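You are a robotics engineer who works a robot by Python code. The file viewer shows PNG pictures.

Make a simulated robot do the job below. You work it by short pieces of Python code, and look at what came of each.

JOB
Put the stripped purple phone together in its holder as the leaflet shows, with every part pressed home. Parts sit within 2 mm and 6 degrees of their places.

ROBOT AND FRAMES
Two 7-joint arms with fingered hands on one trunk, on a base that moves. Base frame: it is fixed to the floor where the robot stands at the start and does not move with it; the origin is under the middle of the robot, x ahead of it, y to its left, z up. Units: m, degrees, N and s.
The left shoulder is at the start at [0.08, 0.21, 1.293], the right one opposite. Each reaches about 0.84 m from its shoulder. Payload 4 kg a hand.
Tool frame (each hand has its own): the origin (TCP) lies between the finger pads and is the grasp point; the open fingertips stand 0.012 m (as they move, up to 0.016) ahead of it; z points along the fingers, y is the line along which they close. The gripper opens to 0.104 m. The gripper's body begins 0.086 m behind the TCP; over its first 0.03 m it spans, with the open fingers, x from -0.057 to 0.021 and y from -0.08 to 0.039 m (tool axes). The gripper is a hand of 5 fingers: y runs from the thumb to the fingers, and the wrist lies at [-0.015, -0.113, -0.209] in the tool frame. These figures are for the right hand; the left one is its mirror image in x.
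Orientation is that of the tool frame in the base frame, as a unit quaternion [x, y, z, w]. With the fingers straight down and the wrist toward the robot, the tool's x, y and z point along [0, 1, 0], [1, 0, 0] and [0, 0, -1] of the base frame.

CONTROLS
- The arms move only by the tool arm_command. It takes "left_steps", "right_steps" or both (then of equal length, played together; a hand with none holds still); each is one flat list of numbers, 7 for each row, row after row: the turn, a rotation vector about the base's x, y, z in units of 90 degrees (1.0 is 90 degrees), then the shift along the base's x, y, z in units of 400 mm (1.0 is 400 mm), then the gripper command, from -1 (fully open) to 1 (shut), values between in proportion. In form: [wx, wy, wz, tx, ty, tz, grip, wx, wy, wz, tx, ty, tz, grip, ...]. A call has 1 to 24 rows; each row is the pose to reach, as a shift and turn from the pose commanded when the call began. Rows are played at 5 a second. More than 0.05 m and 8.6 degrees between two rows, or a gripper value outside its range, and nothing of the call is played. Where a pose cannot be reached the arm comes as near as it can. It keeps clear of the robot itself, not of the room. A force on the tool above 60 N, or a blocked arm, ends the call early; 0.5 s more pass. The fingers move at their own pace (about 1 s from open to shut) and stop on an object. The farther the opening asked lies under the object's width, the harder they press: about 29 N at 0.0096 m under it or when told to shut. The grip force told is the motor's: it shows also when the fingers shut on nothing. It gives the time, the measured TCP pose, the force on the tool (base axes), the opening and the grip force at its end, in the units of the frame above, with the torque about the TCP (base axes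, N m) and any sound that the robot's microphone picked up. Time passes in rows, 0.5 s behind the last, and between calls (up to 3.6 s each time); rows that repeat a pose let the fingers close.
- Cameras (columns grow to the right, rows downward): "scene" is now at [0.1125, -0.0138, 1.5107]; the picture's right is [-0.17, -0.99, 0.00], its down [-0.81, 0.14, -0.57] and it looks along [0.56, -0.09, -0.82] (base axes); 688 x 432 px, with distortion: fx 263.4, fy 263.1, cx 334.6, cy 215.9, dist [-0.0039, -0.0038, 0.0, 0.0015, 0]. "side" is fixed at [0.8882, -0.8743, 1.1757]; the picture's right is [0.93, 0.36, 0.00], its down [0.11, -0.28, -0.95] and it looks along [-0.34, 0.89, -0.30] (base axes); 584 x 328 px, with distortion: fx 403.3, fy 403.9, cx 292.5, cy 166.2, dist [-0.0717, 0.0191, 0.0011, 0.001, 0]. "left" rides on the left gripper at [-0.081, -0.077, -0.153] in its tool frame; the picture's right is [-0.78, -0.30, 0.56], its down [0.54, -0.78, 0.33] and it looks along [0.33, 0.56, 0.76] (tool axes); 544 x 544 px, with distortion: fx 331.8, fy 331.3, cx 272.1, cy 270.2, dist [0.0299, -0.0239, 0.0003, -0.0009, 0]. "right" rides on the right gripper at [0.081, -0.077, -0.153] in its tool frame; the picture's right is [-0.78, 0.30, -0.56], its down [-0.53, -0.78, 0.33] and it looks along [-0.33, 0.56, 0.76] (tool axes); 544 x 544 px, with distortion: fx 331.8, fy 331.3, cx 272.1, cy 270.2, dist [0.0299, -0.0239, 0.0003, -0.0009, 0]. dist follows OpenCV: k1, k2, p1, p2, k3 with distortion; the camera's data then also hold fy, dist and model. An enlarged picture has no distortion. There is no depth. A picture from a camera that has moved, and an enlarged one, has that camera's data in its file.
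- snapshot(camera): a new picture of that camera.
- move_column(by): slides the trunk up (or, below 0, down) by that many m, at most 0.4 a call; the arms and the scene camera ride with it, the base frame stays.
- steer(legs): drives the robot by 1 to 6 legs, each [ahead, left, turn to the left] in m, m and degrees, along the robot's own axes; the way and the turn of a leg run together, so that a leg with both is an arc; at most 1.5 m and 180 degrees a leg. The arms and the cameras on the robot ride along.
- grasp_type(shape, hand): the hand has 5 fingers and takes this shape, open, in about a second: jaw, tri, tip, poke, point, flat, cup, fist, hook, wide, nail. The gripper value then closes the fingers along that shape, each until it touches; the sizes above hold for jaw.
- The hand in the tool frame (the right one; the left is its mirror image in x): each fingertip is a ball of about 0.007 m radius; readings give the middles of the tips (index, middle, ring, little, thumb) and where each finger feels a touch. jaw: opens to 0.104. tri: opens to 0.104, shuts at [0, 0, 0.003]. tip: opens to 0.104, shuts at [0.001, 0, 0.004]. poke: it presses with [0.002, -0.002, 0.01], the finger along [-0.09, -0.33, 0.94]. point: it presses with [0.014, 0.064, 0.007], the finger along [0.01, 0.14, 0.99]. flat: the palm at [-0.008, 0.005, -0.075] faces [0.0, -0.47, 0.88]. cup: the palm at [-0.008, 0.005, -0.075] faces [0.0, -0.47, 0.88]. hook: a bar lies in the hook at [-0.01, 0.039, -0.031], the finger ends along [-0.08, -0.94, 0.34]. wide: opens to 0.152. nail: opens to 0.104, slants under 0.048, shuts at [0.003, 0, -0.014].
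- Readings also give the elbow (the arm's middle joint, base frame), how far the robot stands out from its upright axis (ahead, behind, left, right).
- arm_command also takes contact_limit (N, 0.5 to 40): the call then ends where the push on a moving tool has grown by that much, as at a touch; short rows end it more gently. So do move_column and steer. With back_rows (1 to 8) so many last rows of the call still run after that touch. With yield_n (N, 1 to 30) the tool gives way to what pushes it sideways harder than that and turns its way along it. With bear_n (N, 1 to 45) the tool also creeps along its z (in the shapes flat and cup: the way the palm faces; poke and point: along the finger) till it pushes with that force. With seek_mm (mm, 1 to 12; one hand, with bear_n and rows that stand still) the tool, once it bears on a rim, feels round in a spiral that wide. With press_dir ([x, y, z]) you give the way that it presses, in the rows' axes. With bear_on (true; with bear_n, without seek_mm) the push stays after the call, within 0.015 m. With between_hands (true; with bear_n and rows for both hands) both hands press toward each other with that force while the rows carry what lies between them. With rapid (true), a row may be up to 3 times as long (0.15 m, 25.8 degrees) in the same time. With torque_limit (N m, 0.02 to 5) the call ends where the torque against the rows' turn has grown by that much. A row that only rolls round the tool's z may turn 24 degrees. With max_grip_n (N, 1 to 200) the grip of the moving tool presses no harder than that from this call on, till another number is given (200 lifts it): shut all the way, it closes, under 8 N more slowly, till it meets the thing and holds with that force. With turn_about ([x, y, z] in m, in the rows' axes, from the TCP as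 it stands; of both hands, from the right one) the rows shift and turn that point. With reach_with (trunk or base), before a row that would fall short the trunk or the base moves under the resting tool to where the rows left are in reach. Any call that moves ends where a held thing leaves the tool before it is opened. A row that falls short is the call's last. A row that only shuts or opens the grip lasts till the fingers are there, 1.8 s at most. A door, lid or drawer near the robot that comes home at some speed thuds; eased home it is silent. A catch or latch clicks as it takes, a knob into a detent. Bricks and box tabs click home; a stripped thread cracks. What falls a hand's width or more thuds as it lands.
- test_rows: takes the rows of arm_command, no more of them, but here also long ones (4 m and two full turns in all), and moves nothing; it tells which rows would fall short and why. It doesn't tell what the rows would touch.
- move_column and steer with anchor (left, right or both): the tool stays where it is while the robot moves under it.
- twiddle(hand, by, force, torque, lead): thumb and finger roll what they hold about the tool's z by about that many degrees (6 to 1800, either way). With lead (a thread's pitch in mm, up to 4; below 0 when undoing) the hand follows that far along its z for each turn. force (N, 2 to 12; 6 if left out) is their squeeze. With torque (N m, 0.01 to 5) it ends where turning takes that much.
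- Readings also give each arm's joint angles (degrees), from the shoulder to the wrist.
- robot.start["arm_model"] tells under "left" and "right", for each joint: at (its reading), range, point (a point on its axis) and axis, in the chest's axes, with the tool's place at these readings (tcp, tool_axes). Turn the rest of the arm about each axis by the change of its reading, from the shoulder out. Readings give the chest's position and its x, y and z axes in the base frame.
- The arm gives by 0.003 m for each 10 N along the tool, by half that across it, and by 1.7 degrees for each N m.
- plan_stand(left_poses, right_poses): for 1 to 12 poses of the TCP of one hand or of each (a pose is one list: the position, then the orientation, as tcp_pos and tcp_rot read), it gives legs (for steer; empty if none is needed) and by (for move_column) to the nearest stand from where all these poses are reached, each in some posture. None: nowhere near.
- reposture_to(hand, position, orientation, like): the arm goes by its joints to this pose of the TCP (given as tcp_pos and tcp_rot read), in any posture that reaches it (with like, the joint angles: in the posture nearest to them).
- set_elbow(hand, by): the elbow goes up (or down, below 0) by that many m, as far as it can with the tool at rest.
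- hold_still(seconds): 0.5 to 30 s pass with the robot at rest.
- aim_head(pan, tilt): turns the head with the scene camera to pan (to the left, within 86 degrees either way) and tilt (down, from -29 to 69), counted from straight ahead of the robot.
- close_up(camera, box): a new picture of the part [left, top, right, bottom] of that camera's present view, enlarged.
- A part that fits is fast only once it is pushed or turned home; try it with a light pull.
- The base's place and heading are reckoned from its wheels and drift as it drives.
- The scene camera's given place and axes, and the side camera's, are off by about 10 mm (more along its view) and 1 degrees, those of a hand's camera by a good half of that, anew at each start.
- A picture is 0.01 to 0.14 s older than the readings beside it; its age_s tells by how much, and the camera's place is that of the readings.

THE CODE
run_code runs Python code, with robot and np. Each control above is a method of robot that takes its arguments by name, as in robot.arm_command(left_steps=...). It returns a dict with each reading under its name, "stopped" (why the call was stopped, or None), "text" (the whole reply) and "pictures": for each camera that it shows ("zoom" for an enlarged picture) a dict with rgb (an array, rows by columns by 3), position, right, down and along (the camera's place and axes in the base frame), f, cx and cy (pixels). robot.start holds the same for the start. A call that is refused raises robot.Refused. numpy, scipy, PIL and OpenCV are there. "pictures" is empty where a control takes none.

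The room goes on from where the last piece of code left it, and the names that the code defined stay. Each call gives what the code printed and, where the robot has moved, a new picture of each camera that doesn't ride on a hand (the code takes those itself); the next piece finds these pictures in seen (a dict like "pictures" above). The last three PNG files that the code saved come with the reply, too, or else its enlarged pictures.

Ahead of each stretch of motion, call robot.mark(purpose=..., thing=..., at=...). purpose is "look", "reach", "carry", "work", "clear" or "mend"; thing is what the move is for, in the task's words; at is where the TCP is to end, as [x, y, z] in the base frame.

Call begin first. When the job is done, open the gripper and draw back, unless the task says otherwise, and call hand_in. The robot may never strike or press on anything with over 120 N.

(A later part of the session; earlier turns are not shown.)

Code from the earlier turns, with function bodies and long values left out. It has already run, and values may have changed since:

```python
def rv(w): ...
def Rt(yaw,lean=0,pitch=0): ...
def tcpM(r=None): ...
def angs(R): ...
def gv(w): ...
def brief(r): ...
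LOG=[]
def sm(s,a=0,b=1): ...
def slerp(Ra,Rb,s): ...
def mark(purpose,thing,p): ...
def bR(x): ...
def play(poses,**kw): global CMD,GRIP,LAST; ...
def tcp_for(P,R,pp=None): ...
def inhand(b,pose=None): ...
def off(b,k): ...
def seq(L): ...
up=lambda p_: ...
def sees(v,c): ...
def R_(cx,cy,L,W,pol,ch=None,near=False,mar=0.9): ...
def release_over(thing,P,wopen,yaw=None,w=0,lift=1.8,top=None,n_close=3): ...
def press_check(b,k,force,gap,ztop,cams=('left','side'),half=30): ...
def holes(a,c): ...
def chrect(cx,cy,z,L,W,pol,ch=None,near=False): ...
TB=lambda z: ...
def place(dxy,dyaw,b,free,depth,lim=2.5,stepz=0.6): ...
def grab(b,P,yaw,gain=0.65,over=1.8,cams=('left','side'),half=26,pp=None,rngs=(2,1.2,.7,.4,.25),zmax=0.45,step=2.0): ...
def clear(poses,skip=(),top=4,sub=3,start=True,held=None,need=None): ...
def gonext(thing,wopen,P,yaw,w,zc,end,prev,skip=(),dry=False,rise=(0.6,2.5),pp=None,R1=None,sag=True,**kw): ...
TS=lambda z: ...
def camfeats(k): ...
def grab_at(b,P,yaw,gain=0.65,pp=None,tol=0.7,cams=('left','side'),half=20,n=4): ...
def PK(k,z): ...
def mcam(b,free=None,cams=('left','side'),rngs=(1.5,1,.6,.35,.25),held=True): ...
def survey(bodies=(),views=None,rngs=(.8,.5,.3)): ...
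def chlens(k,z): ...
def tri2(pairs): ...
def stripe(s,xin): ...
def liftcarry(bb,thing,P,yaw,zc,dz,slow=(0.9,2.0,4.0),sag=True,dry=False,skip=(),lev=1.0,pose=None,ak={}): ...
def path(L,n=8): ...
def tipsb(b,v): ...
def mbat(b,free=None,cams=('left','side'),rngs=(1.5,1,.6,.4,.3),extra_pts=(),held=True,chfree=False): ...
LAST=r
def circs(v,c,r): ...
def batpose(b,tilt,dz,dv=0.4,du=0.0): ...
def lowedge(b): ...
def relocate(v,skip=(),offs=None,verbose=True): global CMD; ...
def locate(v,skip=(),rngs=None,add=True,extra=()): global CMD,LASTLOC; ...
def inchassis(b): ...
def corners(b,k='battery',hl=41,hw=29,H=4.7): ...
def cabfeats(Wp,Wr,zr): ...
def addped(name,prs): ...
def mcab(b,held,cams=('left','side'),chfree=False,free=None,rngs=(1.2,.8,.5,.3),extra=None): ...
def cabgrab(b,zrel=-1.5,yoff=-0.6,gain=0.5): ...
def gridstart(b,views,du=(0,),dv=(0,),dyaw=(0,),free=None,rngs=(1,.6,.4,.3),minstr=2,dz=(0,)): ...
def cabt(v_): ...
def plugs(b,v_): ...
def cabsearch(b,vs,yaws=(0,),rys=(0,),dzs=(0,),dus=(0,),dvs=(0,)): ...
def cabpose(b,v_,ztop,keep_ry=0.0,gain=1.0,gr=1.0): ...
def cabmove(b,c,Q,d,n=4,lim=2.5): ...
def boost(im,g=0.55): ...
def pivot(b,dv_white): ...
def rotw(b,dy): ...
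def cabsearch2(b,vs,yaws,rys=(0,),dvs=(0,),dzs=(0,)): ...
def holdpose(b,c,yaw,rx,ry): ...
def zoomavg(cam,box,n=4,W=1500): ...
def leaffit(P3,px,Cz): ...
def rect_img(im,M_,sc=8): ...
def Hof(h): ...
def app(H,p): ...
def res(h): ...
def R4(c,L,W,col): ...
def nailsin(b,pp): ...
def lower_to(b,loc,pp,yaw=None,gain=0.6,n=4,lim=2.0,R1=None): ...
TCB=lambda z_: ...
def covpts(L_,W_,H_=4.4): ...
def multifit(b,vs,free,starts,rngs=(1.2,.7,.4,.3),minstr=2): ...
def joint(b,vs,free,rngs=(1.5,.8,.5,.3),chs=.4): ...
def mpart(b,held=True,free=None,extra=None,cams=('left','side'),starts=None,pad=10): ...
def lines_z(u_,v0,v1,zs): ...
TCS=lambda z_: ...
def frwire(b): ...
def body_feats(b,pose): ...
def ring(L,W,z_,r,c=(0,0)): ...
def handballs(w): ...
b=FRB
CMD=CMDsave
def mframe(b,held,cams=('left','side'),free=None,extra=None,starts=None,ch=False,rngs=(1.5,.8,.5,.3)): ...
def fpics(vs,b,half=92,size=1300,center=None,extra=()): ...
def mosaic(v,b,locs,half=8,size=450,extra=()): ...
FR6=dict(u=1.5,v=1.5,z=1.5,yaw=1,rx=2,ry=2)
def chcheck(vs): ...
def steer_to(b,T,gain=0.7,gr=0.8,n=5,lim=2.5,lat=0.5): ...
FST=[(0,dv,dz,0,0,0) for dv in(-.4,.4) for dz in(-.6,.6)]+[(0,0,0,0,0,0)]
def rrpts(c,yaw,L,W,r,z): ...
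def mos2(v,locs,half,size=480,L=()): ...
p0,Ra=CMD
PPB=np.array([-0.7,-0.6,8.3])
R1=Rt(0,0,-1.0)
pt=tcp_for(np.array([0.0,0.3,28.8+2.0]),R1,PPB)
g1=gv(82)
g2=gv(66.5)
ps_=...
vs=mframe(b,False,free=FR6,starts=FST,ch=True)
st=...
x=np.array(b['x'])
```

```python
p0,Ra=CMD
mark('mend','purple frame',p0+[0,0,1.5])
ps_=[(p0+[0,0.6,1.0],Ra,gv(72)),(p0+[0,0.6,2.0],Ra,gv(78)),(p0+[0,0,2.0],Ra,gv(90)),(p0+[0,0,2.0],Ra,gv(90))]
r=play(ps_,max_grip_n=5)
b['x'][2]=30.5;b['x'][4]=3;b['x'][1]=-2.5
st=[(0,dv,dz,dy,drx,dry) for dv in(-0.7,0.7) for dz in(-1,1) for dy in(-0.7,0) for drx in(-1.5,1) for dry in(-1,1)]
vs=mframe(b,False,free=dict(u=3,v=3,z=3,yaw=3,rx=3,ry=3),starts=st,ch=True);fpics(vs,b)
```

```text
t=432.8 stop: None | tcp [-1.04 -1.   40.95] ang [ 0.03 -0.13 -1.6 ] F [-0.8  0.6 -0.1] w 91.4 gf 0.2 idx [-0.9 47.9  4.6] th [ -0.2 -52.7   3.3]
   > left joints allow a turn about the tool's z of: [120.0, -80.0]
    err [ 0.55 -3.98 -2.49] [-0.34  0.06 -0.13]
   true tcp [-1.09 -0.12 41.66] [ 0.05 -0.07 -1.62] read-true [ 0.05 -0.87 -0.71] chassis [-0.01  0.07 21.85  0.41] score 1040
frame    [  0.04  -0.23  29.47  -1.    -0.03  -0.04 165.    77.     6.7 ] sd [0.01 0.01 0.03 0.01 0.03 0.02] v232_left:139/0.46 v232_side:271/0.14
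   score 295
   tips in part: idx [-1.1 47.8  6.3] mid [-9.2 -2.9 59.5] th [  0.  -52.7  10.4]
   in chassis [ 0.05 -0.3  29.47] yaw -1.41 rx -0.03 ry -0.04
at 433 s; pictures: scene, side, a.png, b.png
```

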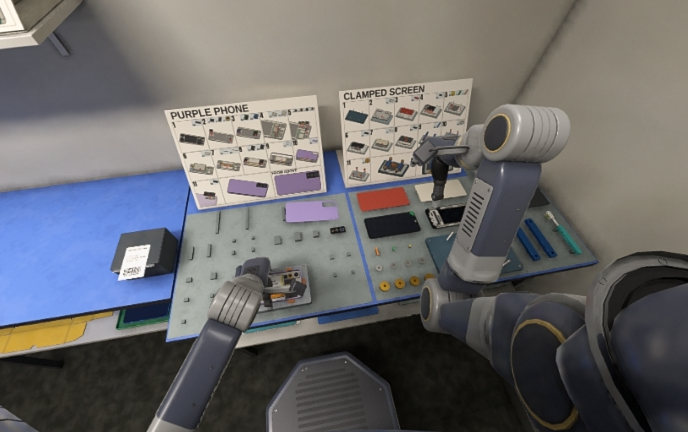

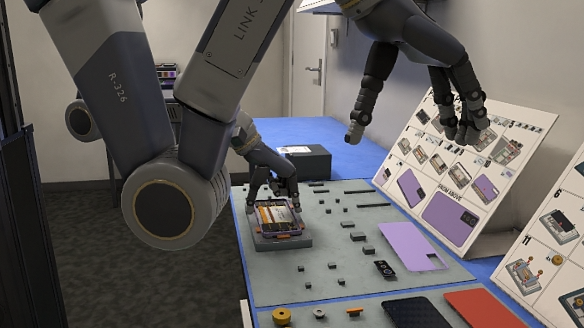

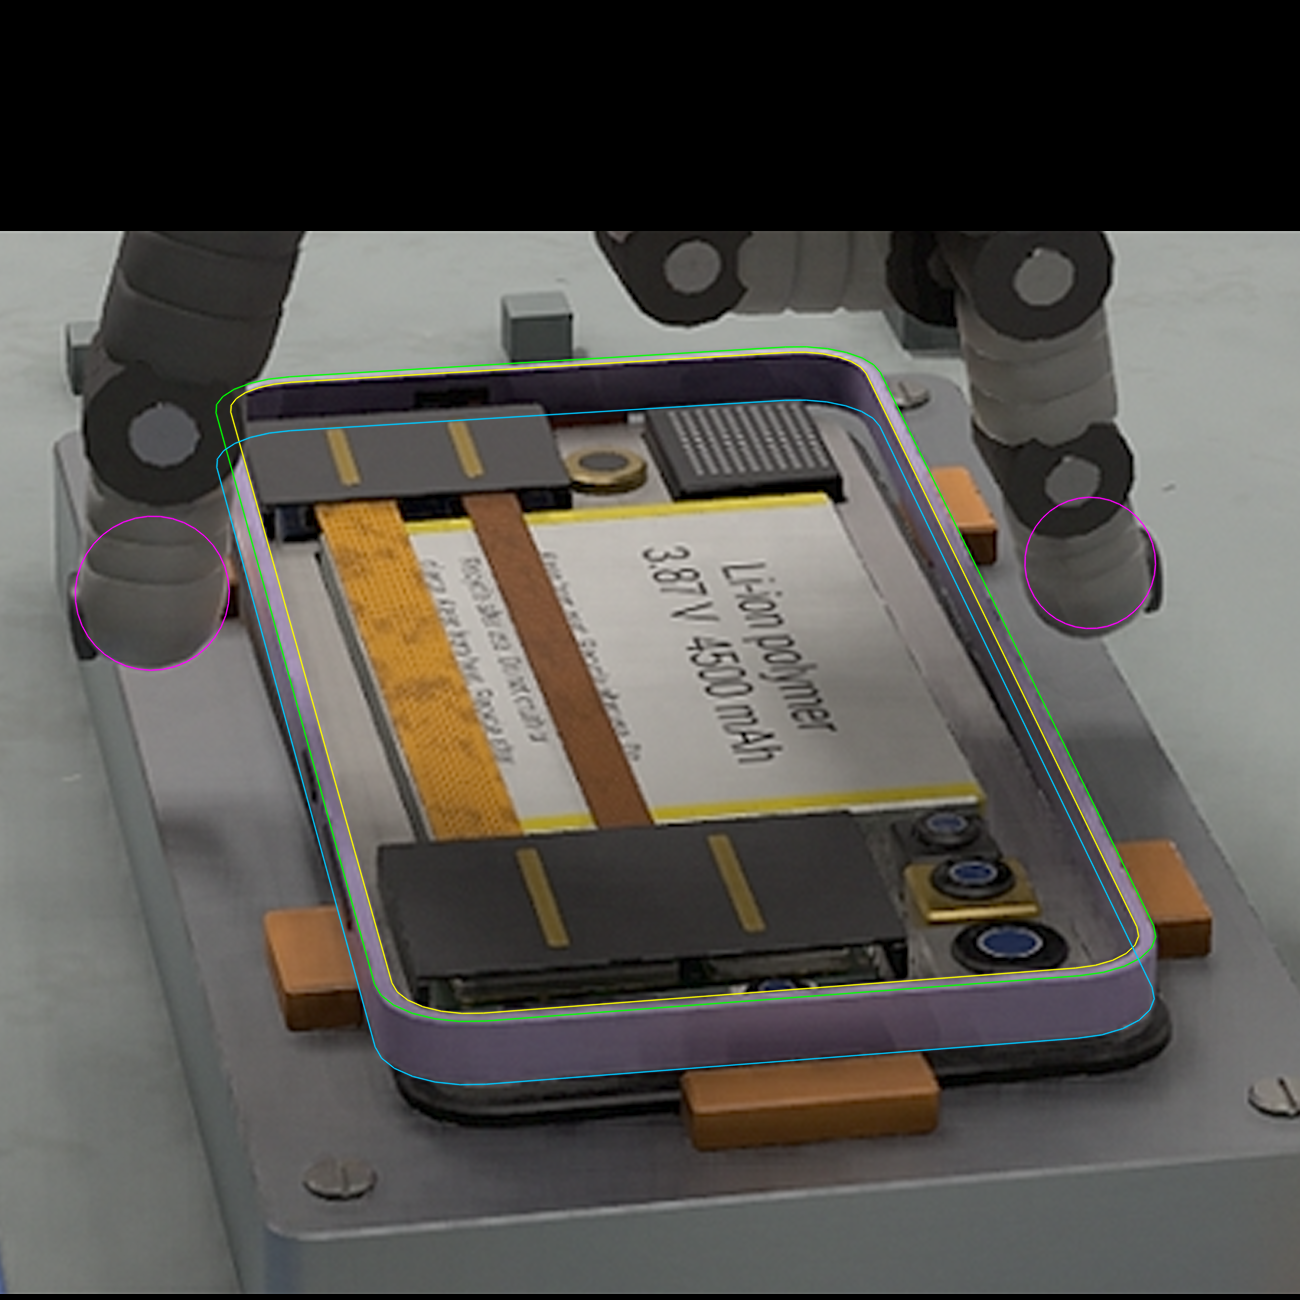

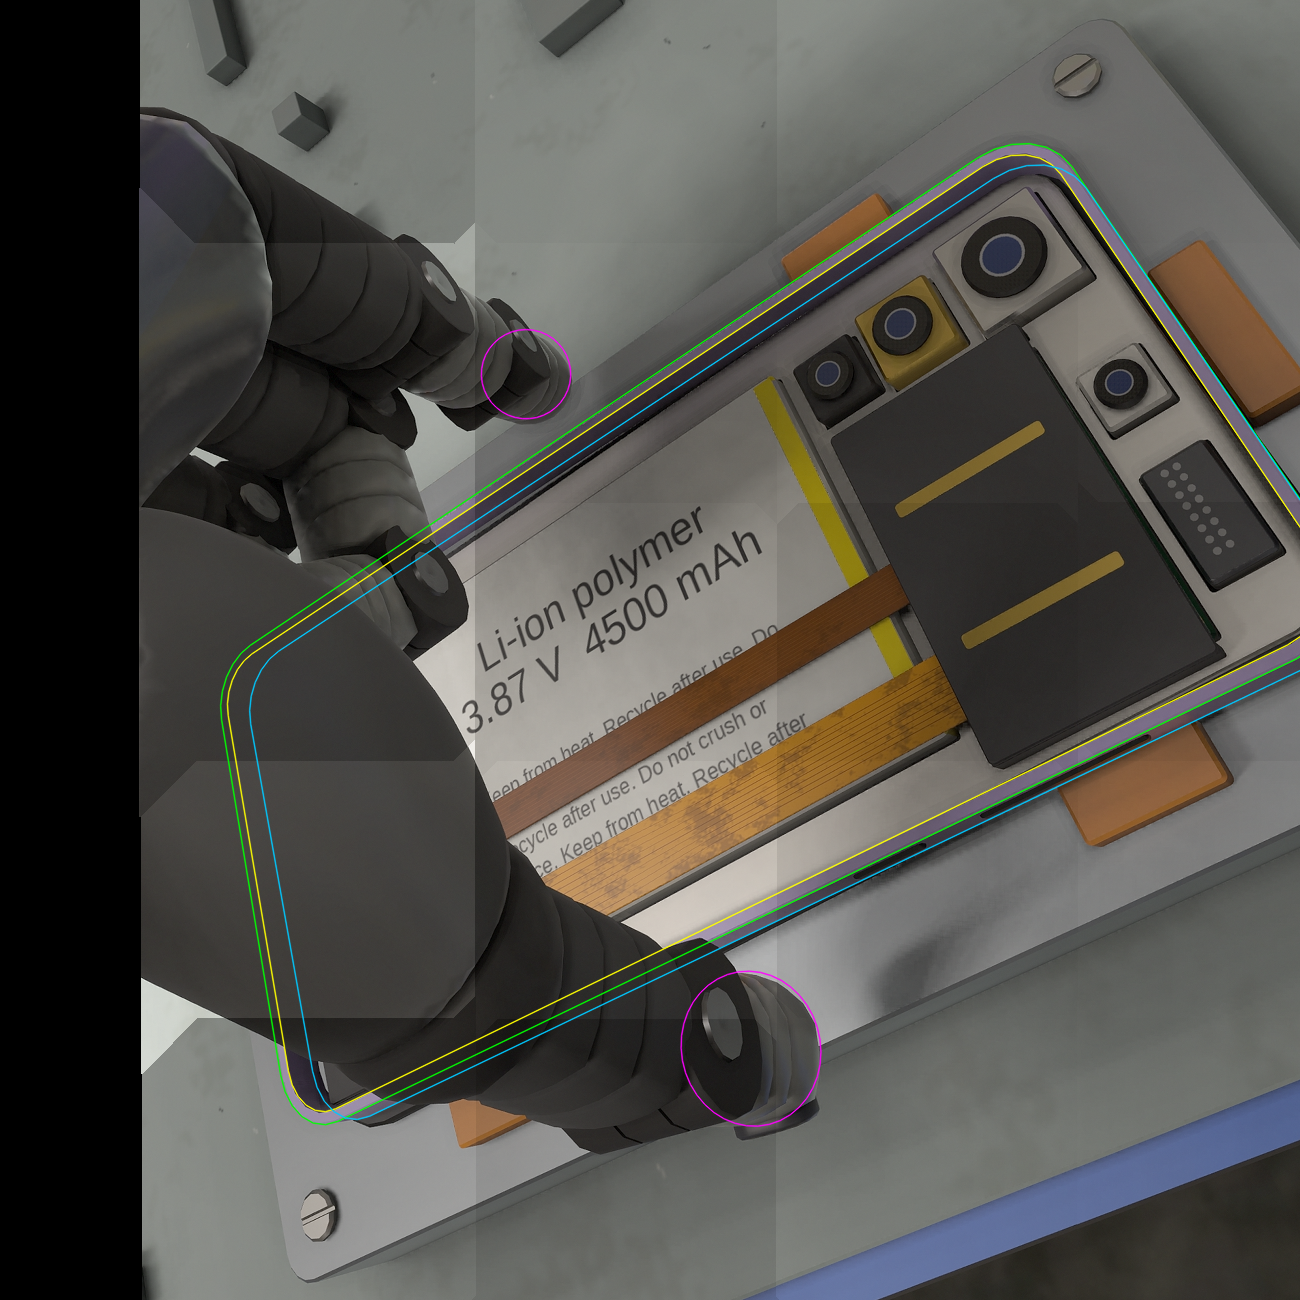

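```python
p0,Ra=CMD
off=p0-tcpM(LAST)[0]
R1=Rt(-1.0,0,-1.0);PPT=np.array([-0.4,-0.7,4.0])
pt=tcp_for(np.array([0.0,-0.25,29.47+0.3]),R1,PPT);print(pt)
mark('mend','purple frame',pt)
r=robot.grasp_type(shape='tip',hand='left');LAST=r;brief(r);HSHAPE='tip';GRIP=-1.0
CMD=(p0,Ra)
g1=gv(84)
ps_=[(p0+(pt-p0)*np.r_[[min(1,i/2)*0.8]*2,sm(i/5)],slerp(Ra,R1,min(1,i/2)*0.9),-1+(g1+1)*min(1,i/3)) for i in range(1,6)]
r=play(ps_,contact_limit=2.5)
vs=mframe(b,False,free=FR6,starts=FST,ch=True);fpics(vs,b)
```

```text
[-0.3865  0.5266 33.7572]
t=433.7 stop: None | tcp [-1.01 -0.77 40.95] ang [ 0.03 -0.13 -1.6 ] F [-0.1  0.3  0. ] w 100.1 gf 0.0 idx [ 0.4 54.3  4.1] th [  0.4 -59.6   2. ]
t=435.2 stop: None | tcp [-1.31  0.04 32.25] ang [-0.84 -0.18 -1.18] F [ 0.1 -1.1  0.4] w 86.5 gf 0.3 idx [-0.2 45.9  4.4] th [  0.4 -47.    4.1]
   > left joints allow a turn about the tool's z of: [120.0, -80.0]
    err [-0.79 -0.36 -1.51] [-0.12 -0.17  0.05]
   true tcp [-0.95  0.52 32.98] [-0.76 -0.14 -1.25] read-true [-0.36 -0.48 -0.73] chassis [-0.04  0.07 21.85  0.4 ] score 1060
frame    [ -0.06   0.09  29.47  -0.83   0.03  -0.02 165.    77.     6.7 ] sd [0.01 0.01 0.02 0.01 0.03 0.02] v233_left:150/0.53 v233_side:233/0.17
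   score 253
   tips in part: idx [-0.7 46.2 -1.9] mid [-9.4 -2.1 50.8] th [ -1.2 -46.7   0.4]
   in chassis [-0.02  0.01 29.47] yaw -1.23 rx 0.03 ry -0.02
at 435 s; pictures: scene, side, a.png, b.png
```

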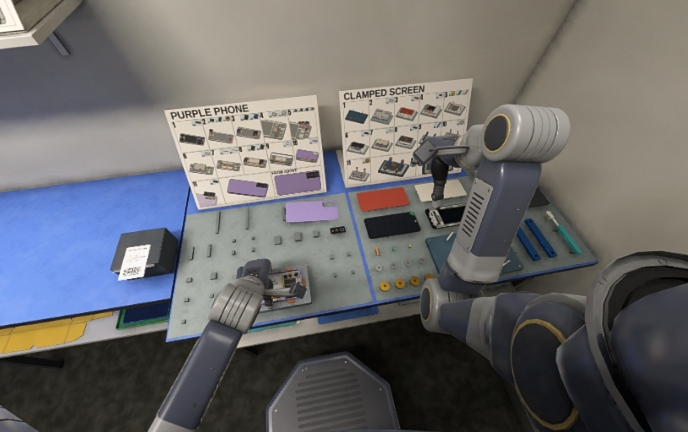

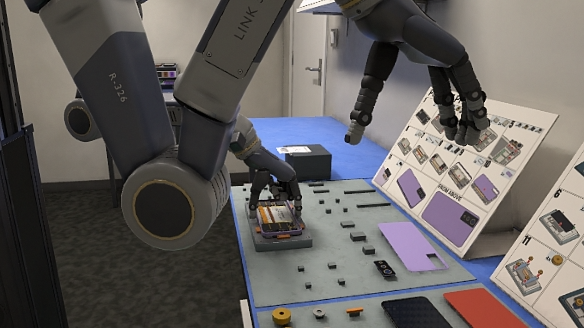

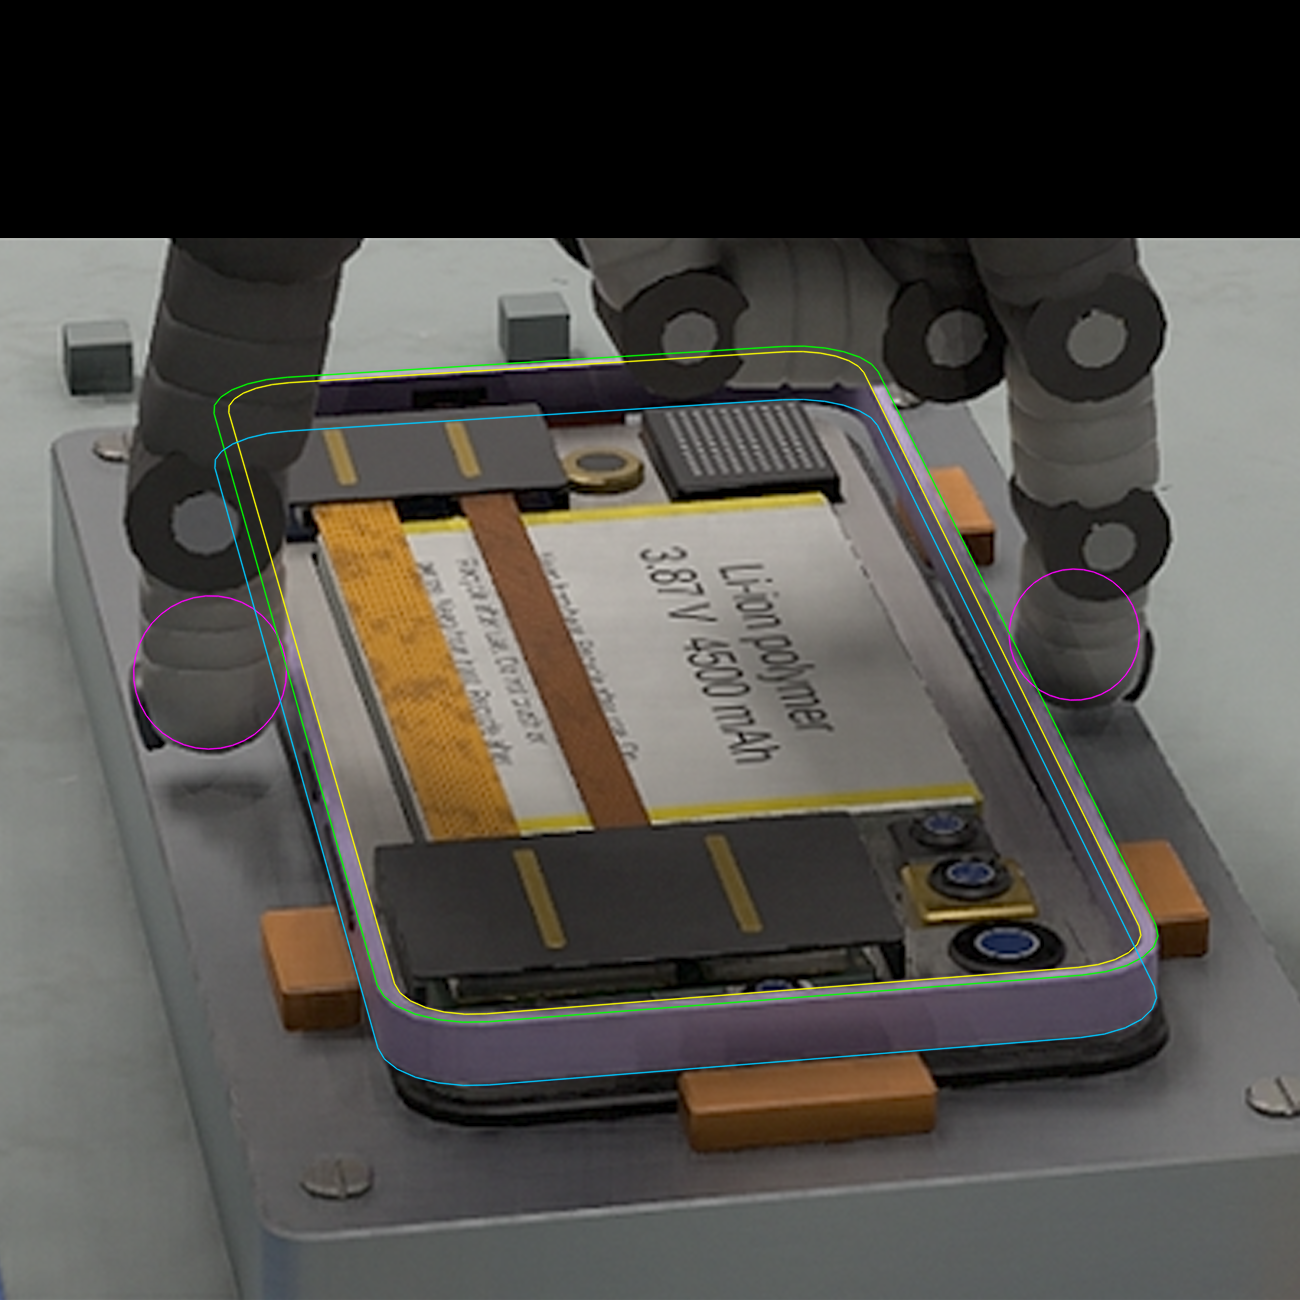

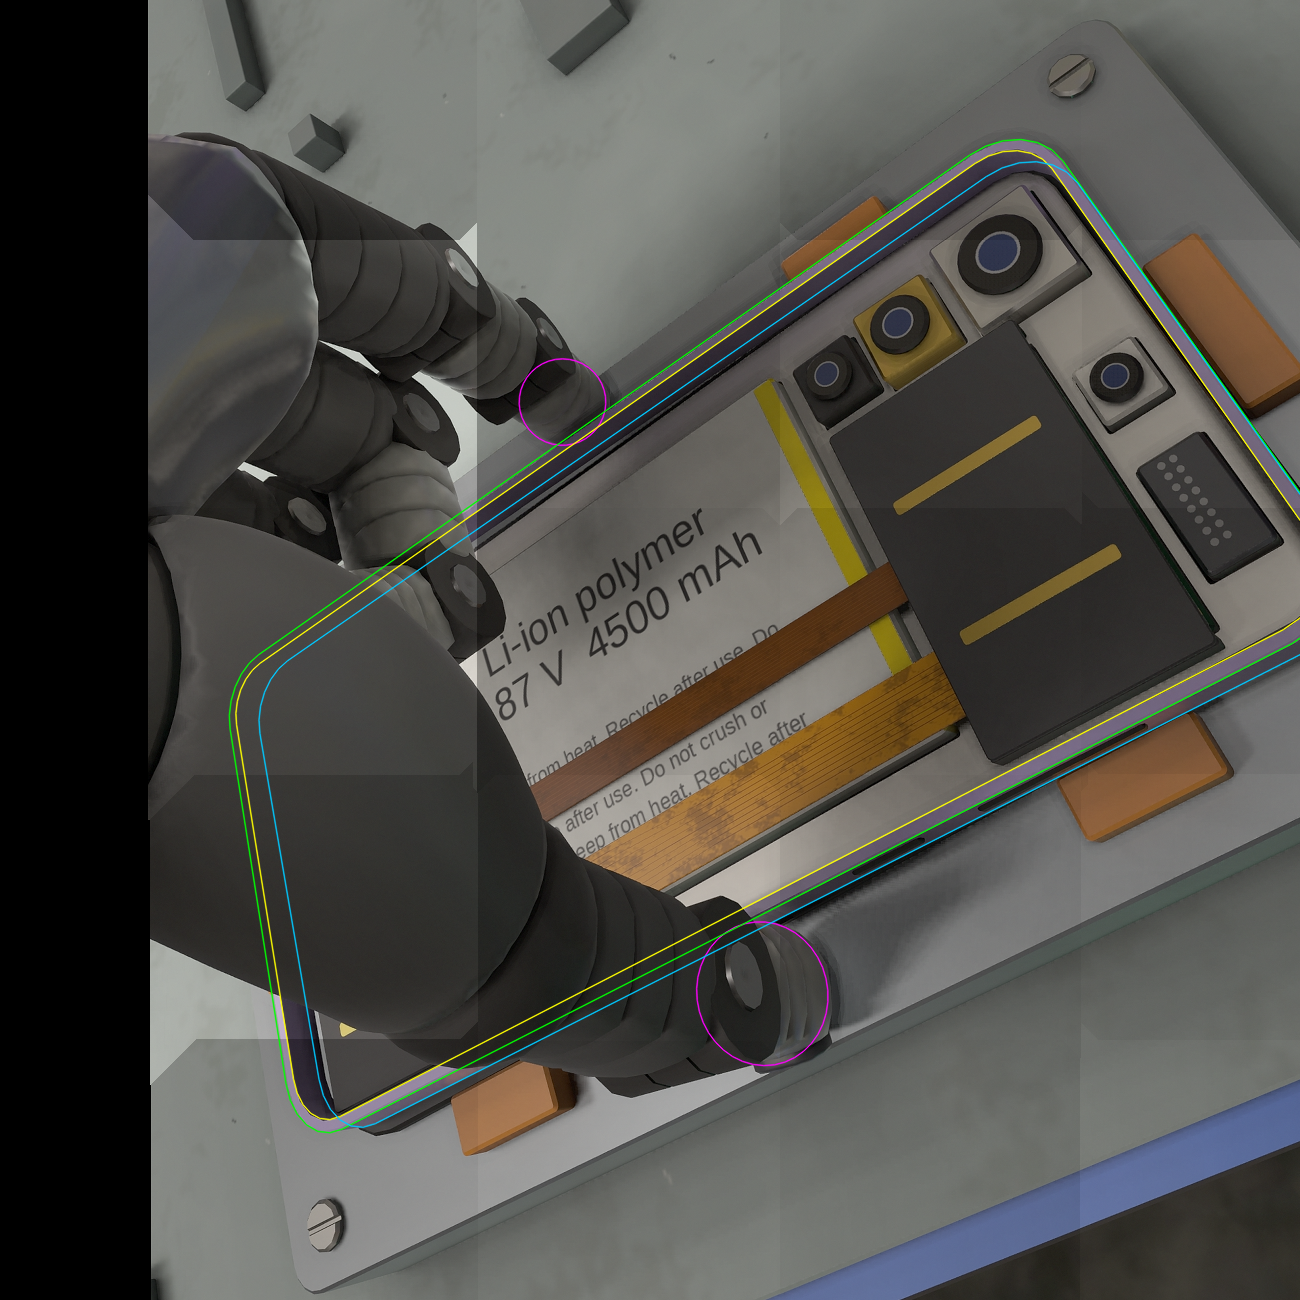

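```python
p0,Ra=CMD
r=play([(p0+[0.3,0,1.3],Ra,GRIP),(p0+[0.3,0,1.3],Ra,1.0),(p0+[0.3,0,1.3],Ra,1.0)],max_grip_n=6)
vs=mframe(b,False,free=FR6,starts=FST,ch=True);inhand(b);fpics(vs,b)
```

```text
t=436.5 stop: None | tcp [-1.2  -0.16 35.15] ang [-0.84 -0.18 -1.18] F [1.2 0.2 0.8] w 77.8 gf 5.5 idx [-0.4 44.1  5.8] th [  0.1 -44.    3.1]
   > left_mean force: [-0.2, 0.03, -0.25]
   > left_touch: [[-0.0002, 0.0382, 0.0051], -, -, -, [0.0001, -0.039, 0.0064]]
   > left joints allow a turn about the tool's z of: [120.0, -80.0]
    err [-0.56 -0.68  0.87] [ 0.06 -0.04 -0.08]
   true tcp [-0.68  0.45 34.57] [-0.78 -0.13 -1.23] read-true [-0.52 -0.61  0.58] chassis [-0.02  0.09 21.85  0.35] score 1083
frame    [ -0.03   0.48  29.59  -0.46   0.66  -0.07 165.    77.     6.7 ] sd [0.01 0.01 0.02 0.01 0.03 0.02] v234_left:145/0.48 v234_side:262/0.21
   score 269
   tips in part: idx [ 0.  43.9 -2.3] mid [-10.2  -2.1  57.7] th [ -1.  -44.1   3.3]
   in chassis [-0.    0.39 29.59] yaw -0.81 rx 0.66 ry -0.07
   in hand [-0.64  0.14  4.98]
at 437 s; pictures: scene, side, a.png, b.png
```

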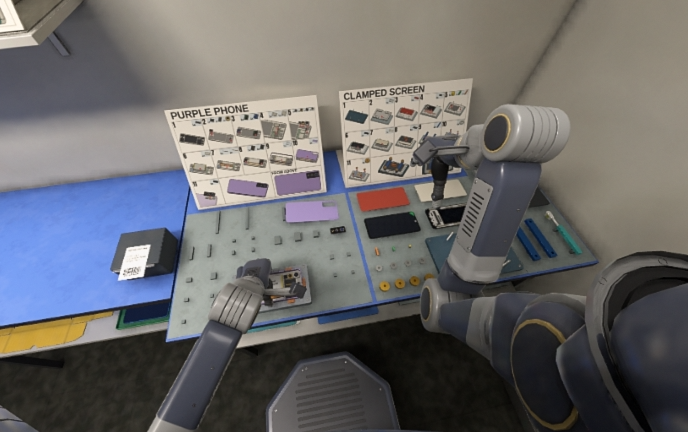

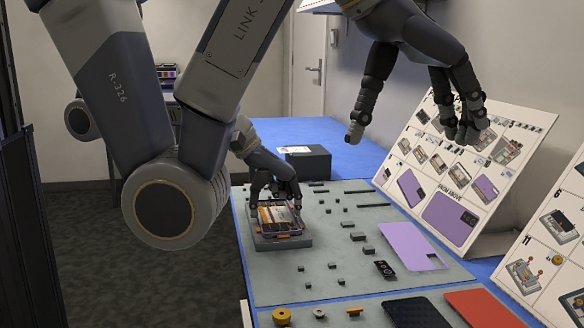

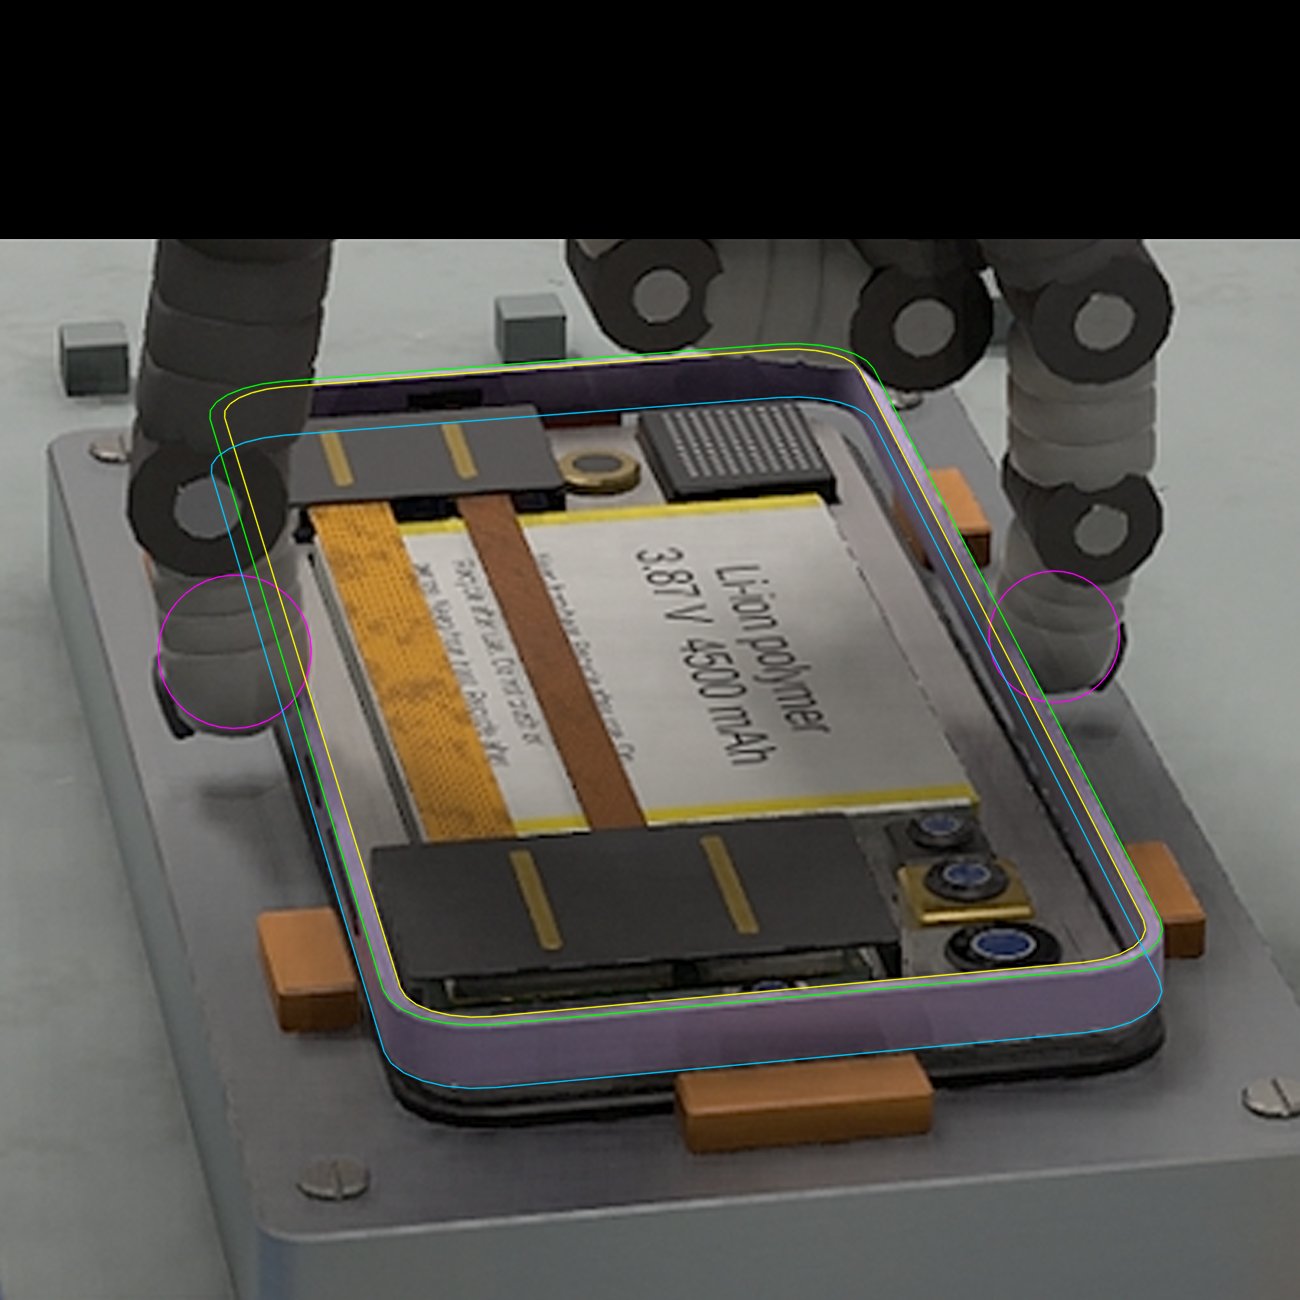

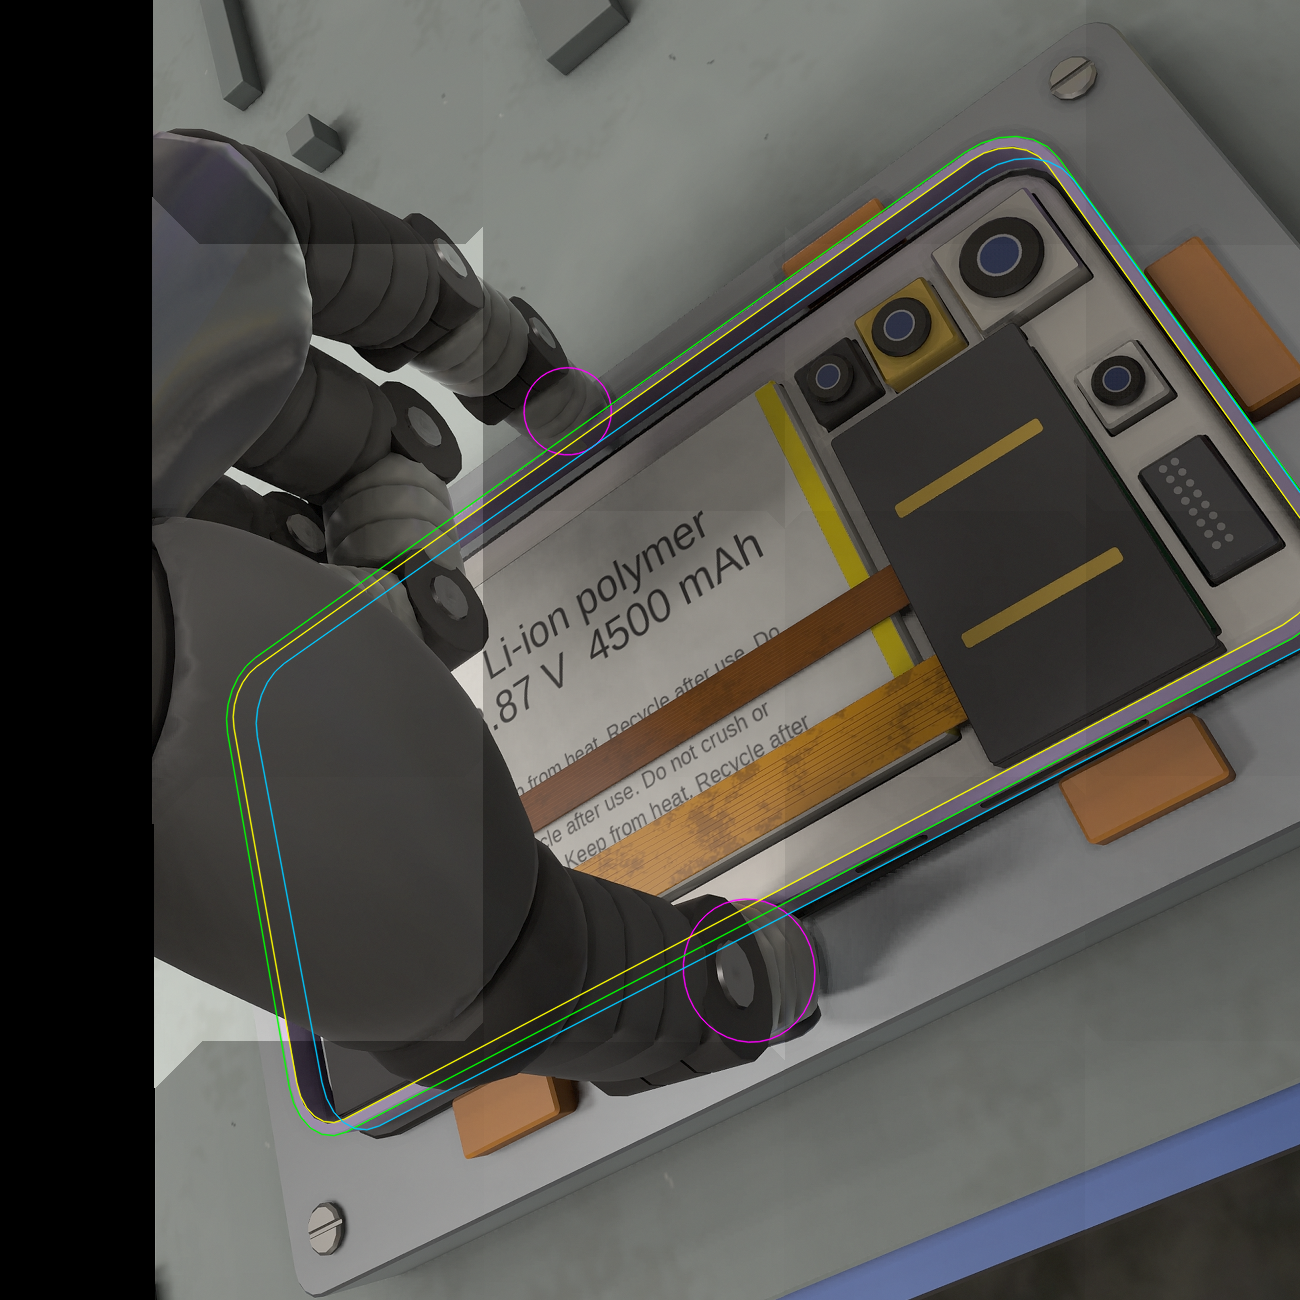

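```python
r=steer_to(b,[0.2,0.1,29.5,0.3,0.5,-0.07],gain=0.85,gr=1.0,n=4,lim=3,lat=0.75)
vs=mframe(b,True,free=FR6,starts=FST,ch=True);fpics(vs,b)
```

```text
cmd [ 0.19 -0.32 -0.09] [-0.16 -0.    0.76]
t=437.7 stop: None | tcp [-1.15 -0.44 33.35] ang [-0.23 -0.23 -1.29] F [ 0.8  0.6 -0.1] w 71.8 gf 6.5 idx [-0.2 42.4  4.7] th [  0.1 -44.    3.1]
   > left_touch: [[-0.0003, 0.0389, 0.0043], -, -, -, [0.0, -0.0381, 0.0056]]
   > left joints allow a turn about the tool's z of: [120.0, -80.0]
    err [-0.66 -0.57 -1.13] [ 0.1 -0.1 -0.2]
   true tcp [-0.72 -0.55 34.11] [-0.28 -0.11 -1.28] read-true [-0.43  0.12 -0.76] chassis [-0.02  0.05 21.85  0.37] score 1101
frame    [ -0.31  -0.5   29.74   0.     1.01  -0.17 165.    77.     6.7 ] sd [0.01 0.01 0.02 0.01 0.03 0.02] v235_left:136/0.53 v235_side:251/0.20
   score 249
   in hand [-0.4   0.16  4.38]
   tips in part: idx [-0.  42.2 -2. ] mid [-9.1  0.  63.3] th [ -0.7 -44.1   3. ]
   in chassis [-0.3  -0.54 29.74] yaw -0.37 rx 1.01 ry -0.17
at 438 s; pictures: scene, side, a.png, b.png
```

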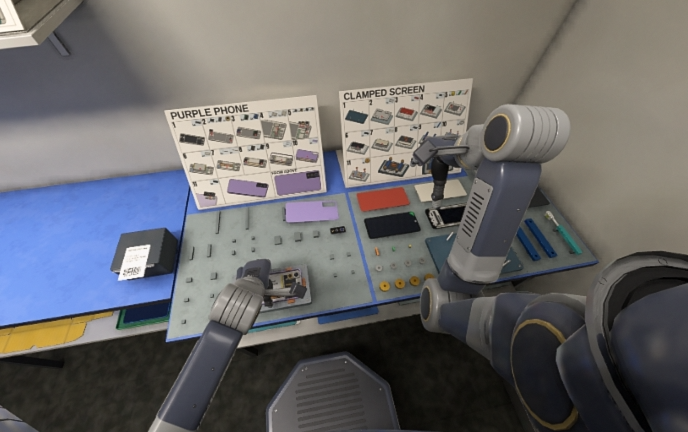

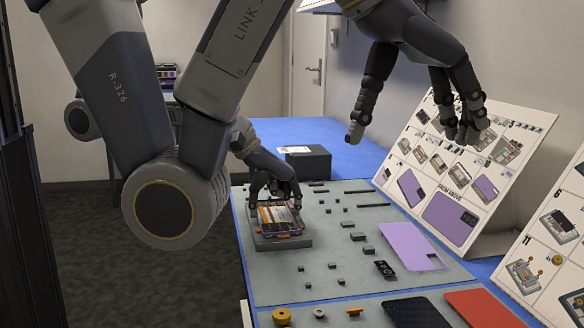

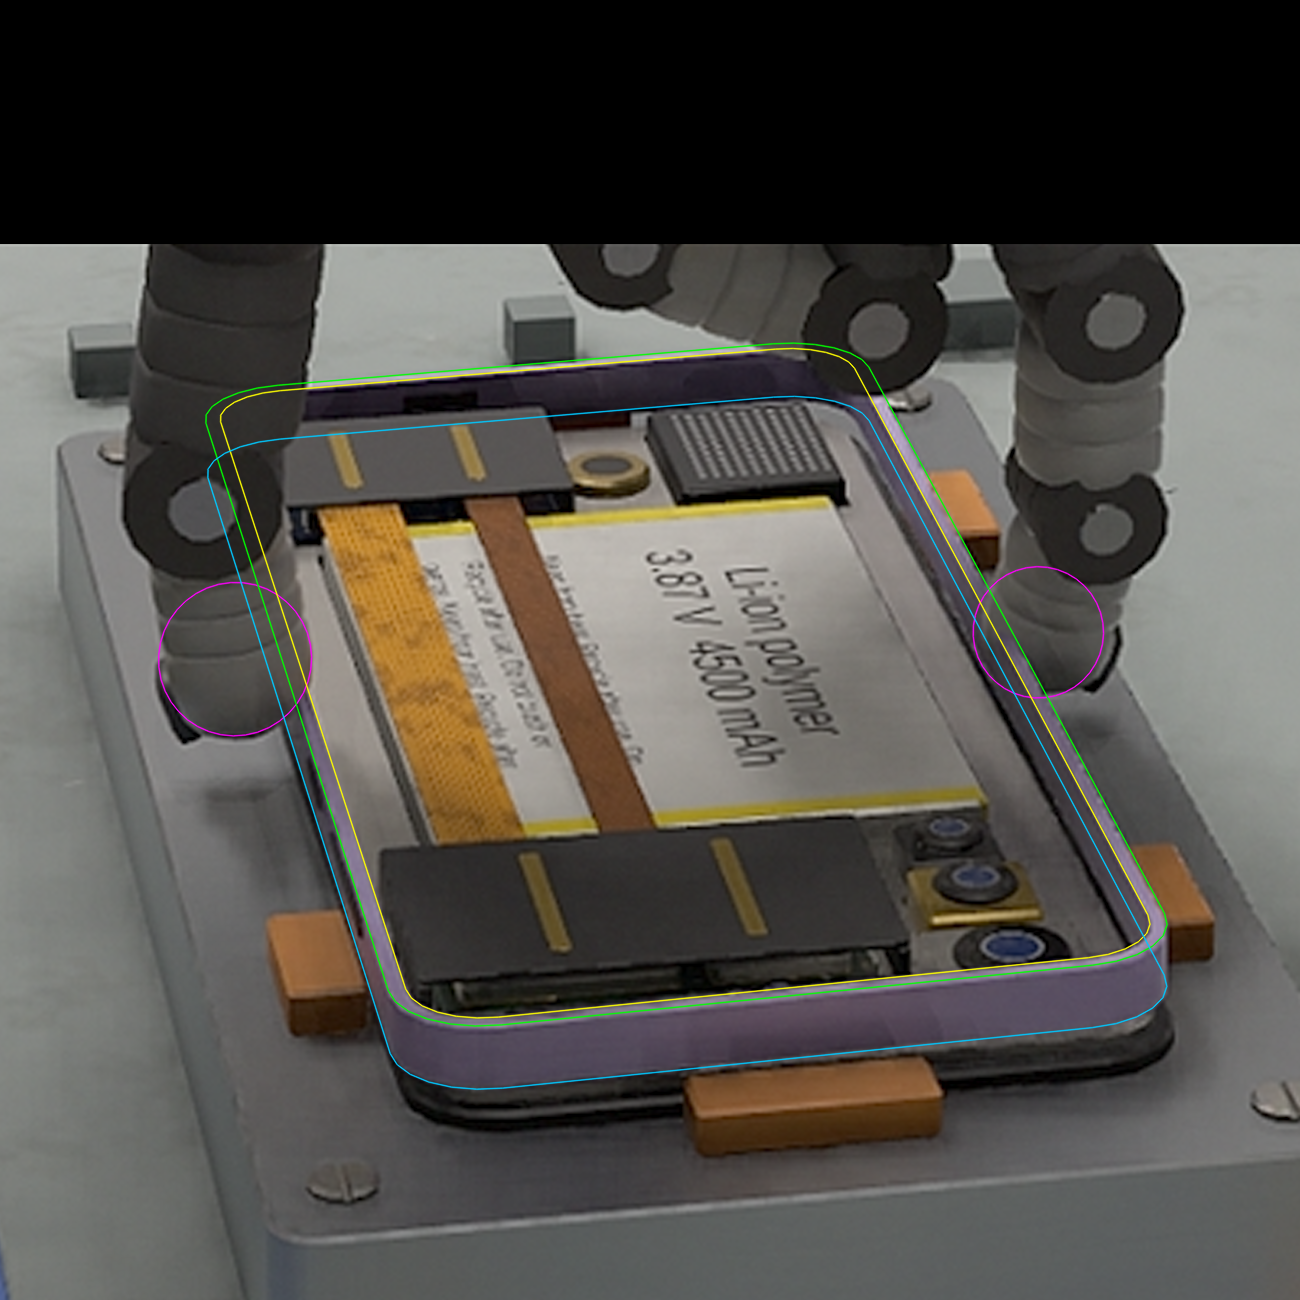

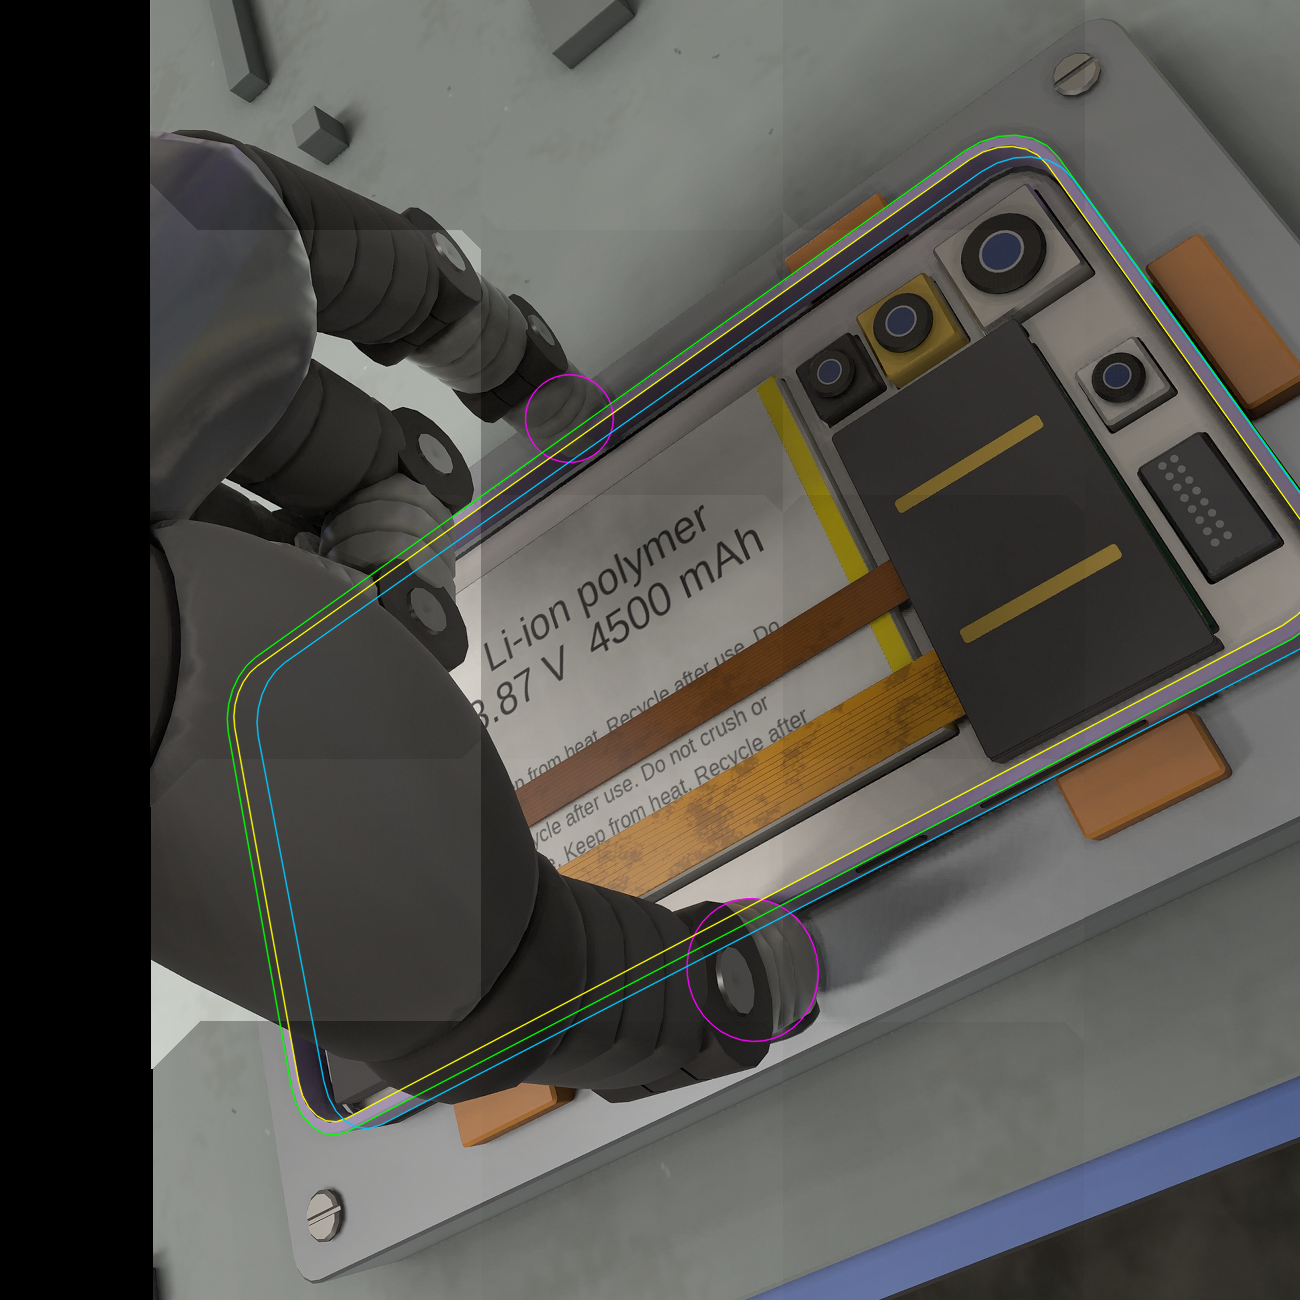

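```python
p0,Ra=CMD
c=np.array(b['x'][:3]);Q=rv([0,0,0.25]);p1=c+Q@(p0-c)+[0.45,0.38,0]
ps_=[((p0+p1)/2,slerp(Ra,Q@Ra,.5),GRIP),(p1-[0,0,0.1],Q@Ra,GRIP)]+[(p1-[0,0,0.1+0.45*i],Q@Ra,GRIP) for i in range(1,5)]
r=play(ps_,contact_limit=2.5)
vs=mframe(b,True,free=FR6,starts=FST,ch=True);fpics(vs,b)
```

```text
t=439.1 stop: None | tcp [-0.31  0.45 33.65] ang [ 0.18 -0.17 -1.19] F [-0.8 -1.   0.7] w 71.5 gf 6.1 idx [ 0.9 42.3  3.8] th [  1.  -44.9   2.9]
   > left_touch: [[0.0011, 0.0384, 0.0045], -, -, -, [0.0009, -0.0397, 0.0049]]
   > left joints allow a turn about the tool's z of: [120.0, -80.0]
    err [-0.04  0.63  1.44] [ 0.1  -0.06  0.21]
   true tcp [ 0.43  0.76 32.96] [ 0.24 -0.08 -1.34] read-true [-0.74 -0.31  0.69] chassis [ 0.06  0.13 21.85  0.29] score 1096
frame    [  0.31   0.46  28.95   0.34   0.75  -0.05 165.    77.     6.7 ] sd [0.01 0.01 0.02 0.01 0.03 0.02] v236_left:131/0.53 v236_side:251/0.19
   score 254
   in hand [ 0.12 -0.2   4.01]
   tips in part: idx [-0.7 42.5 -1.3] mid [-8.7  0.1 62.9] th [ -1.  -44.6   2.7]
   in chassis [ 0.26  0.33 28.95] yaw 0.05 rx 0.75 ry -0.05
at 439 s; pictures: scene, side, a.png, b.png
```

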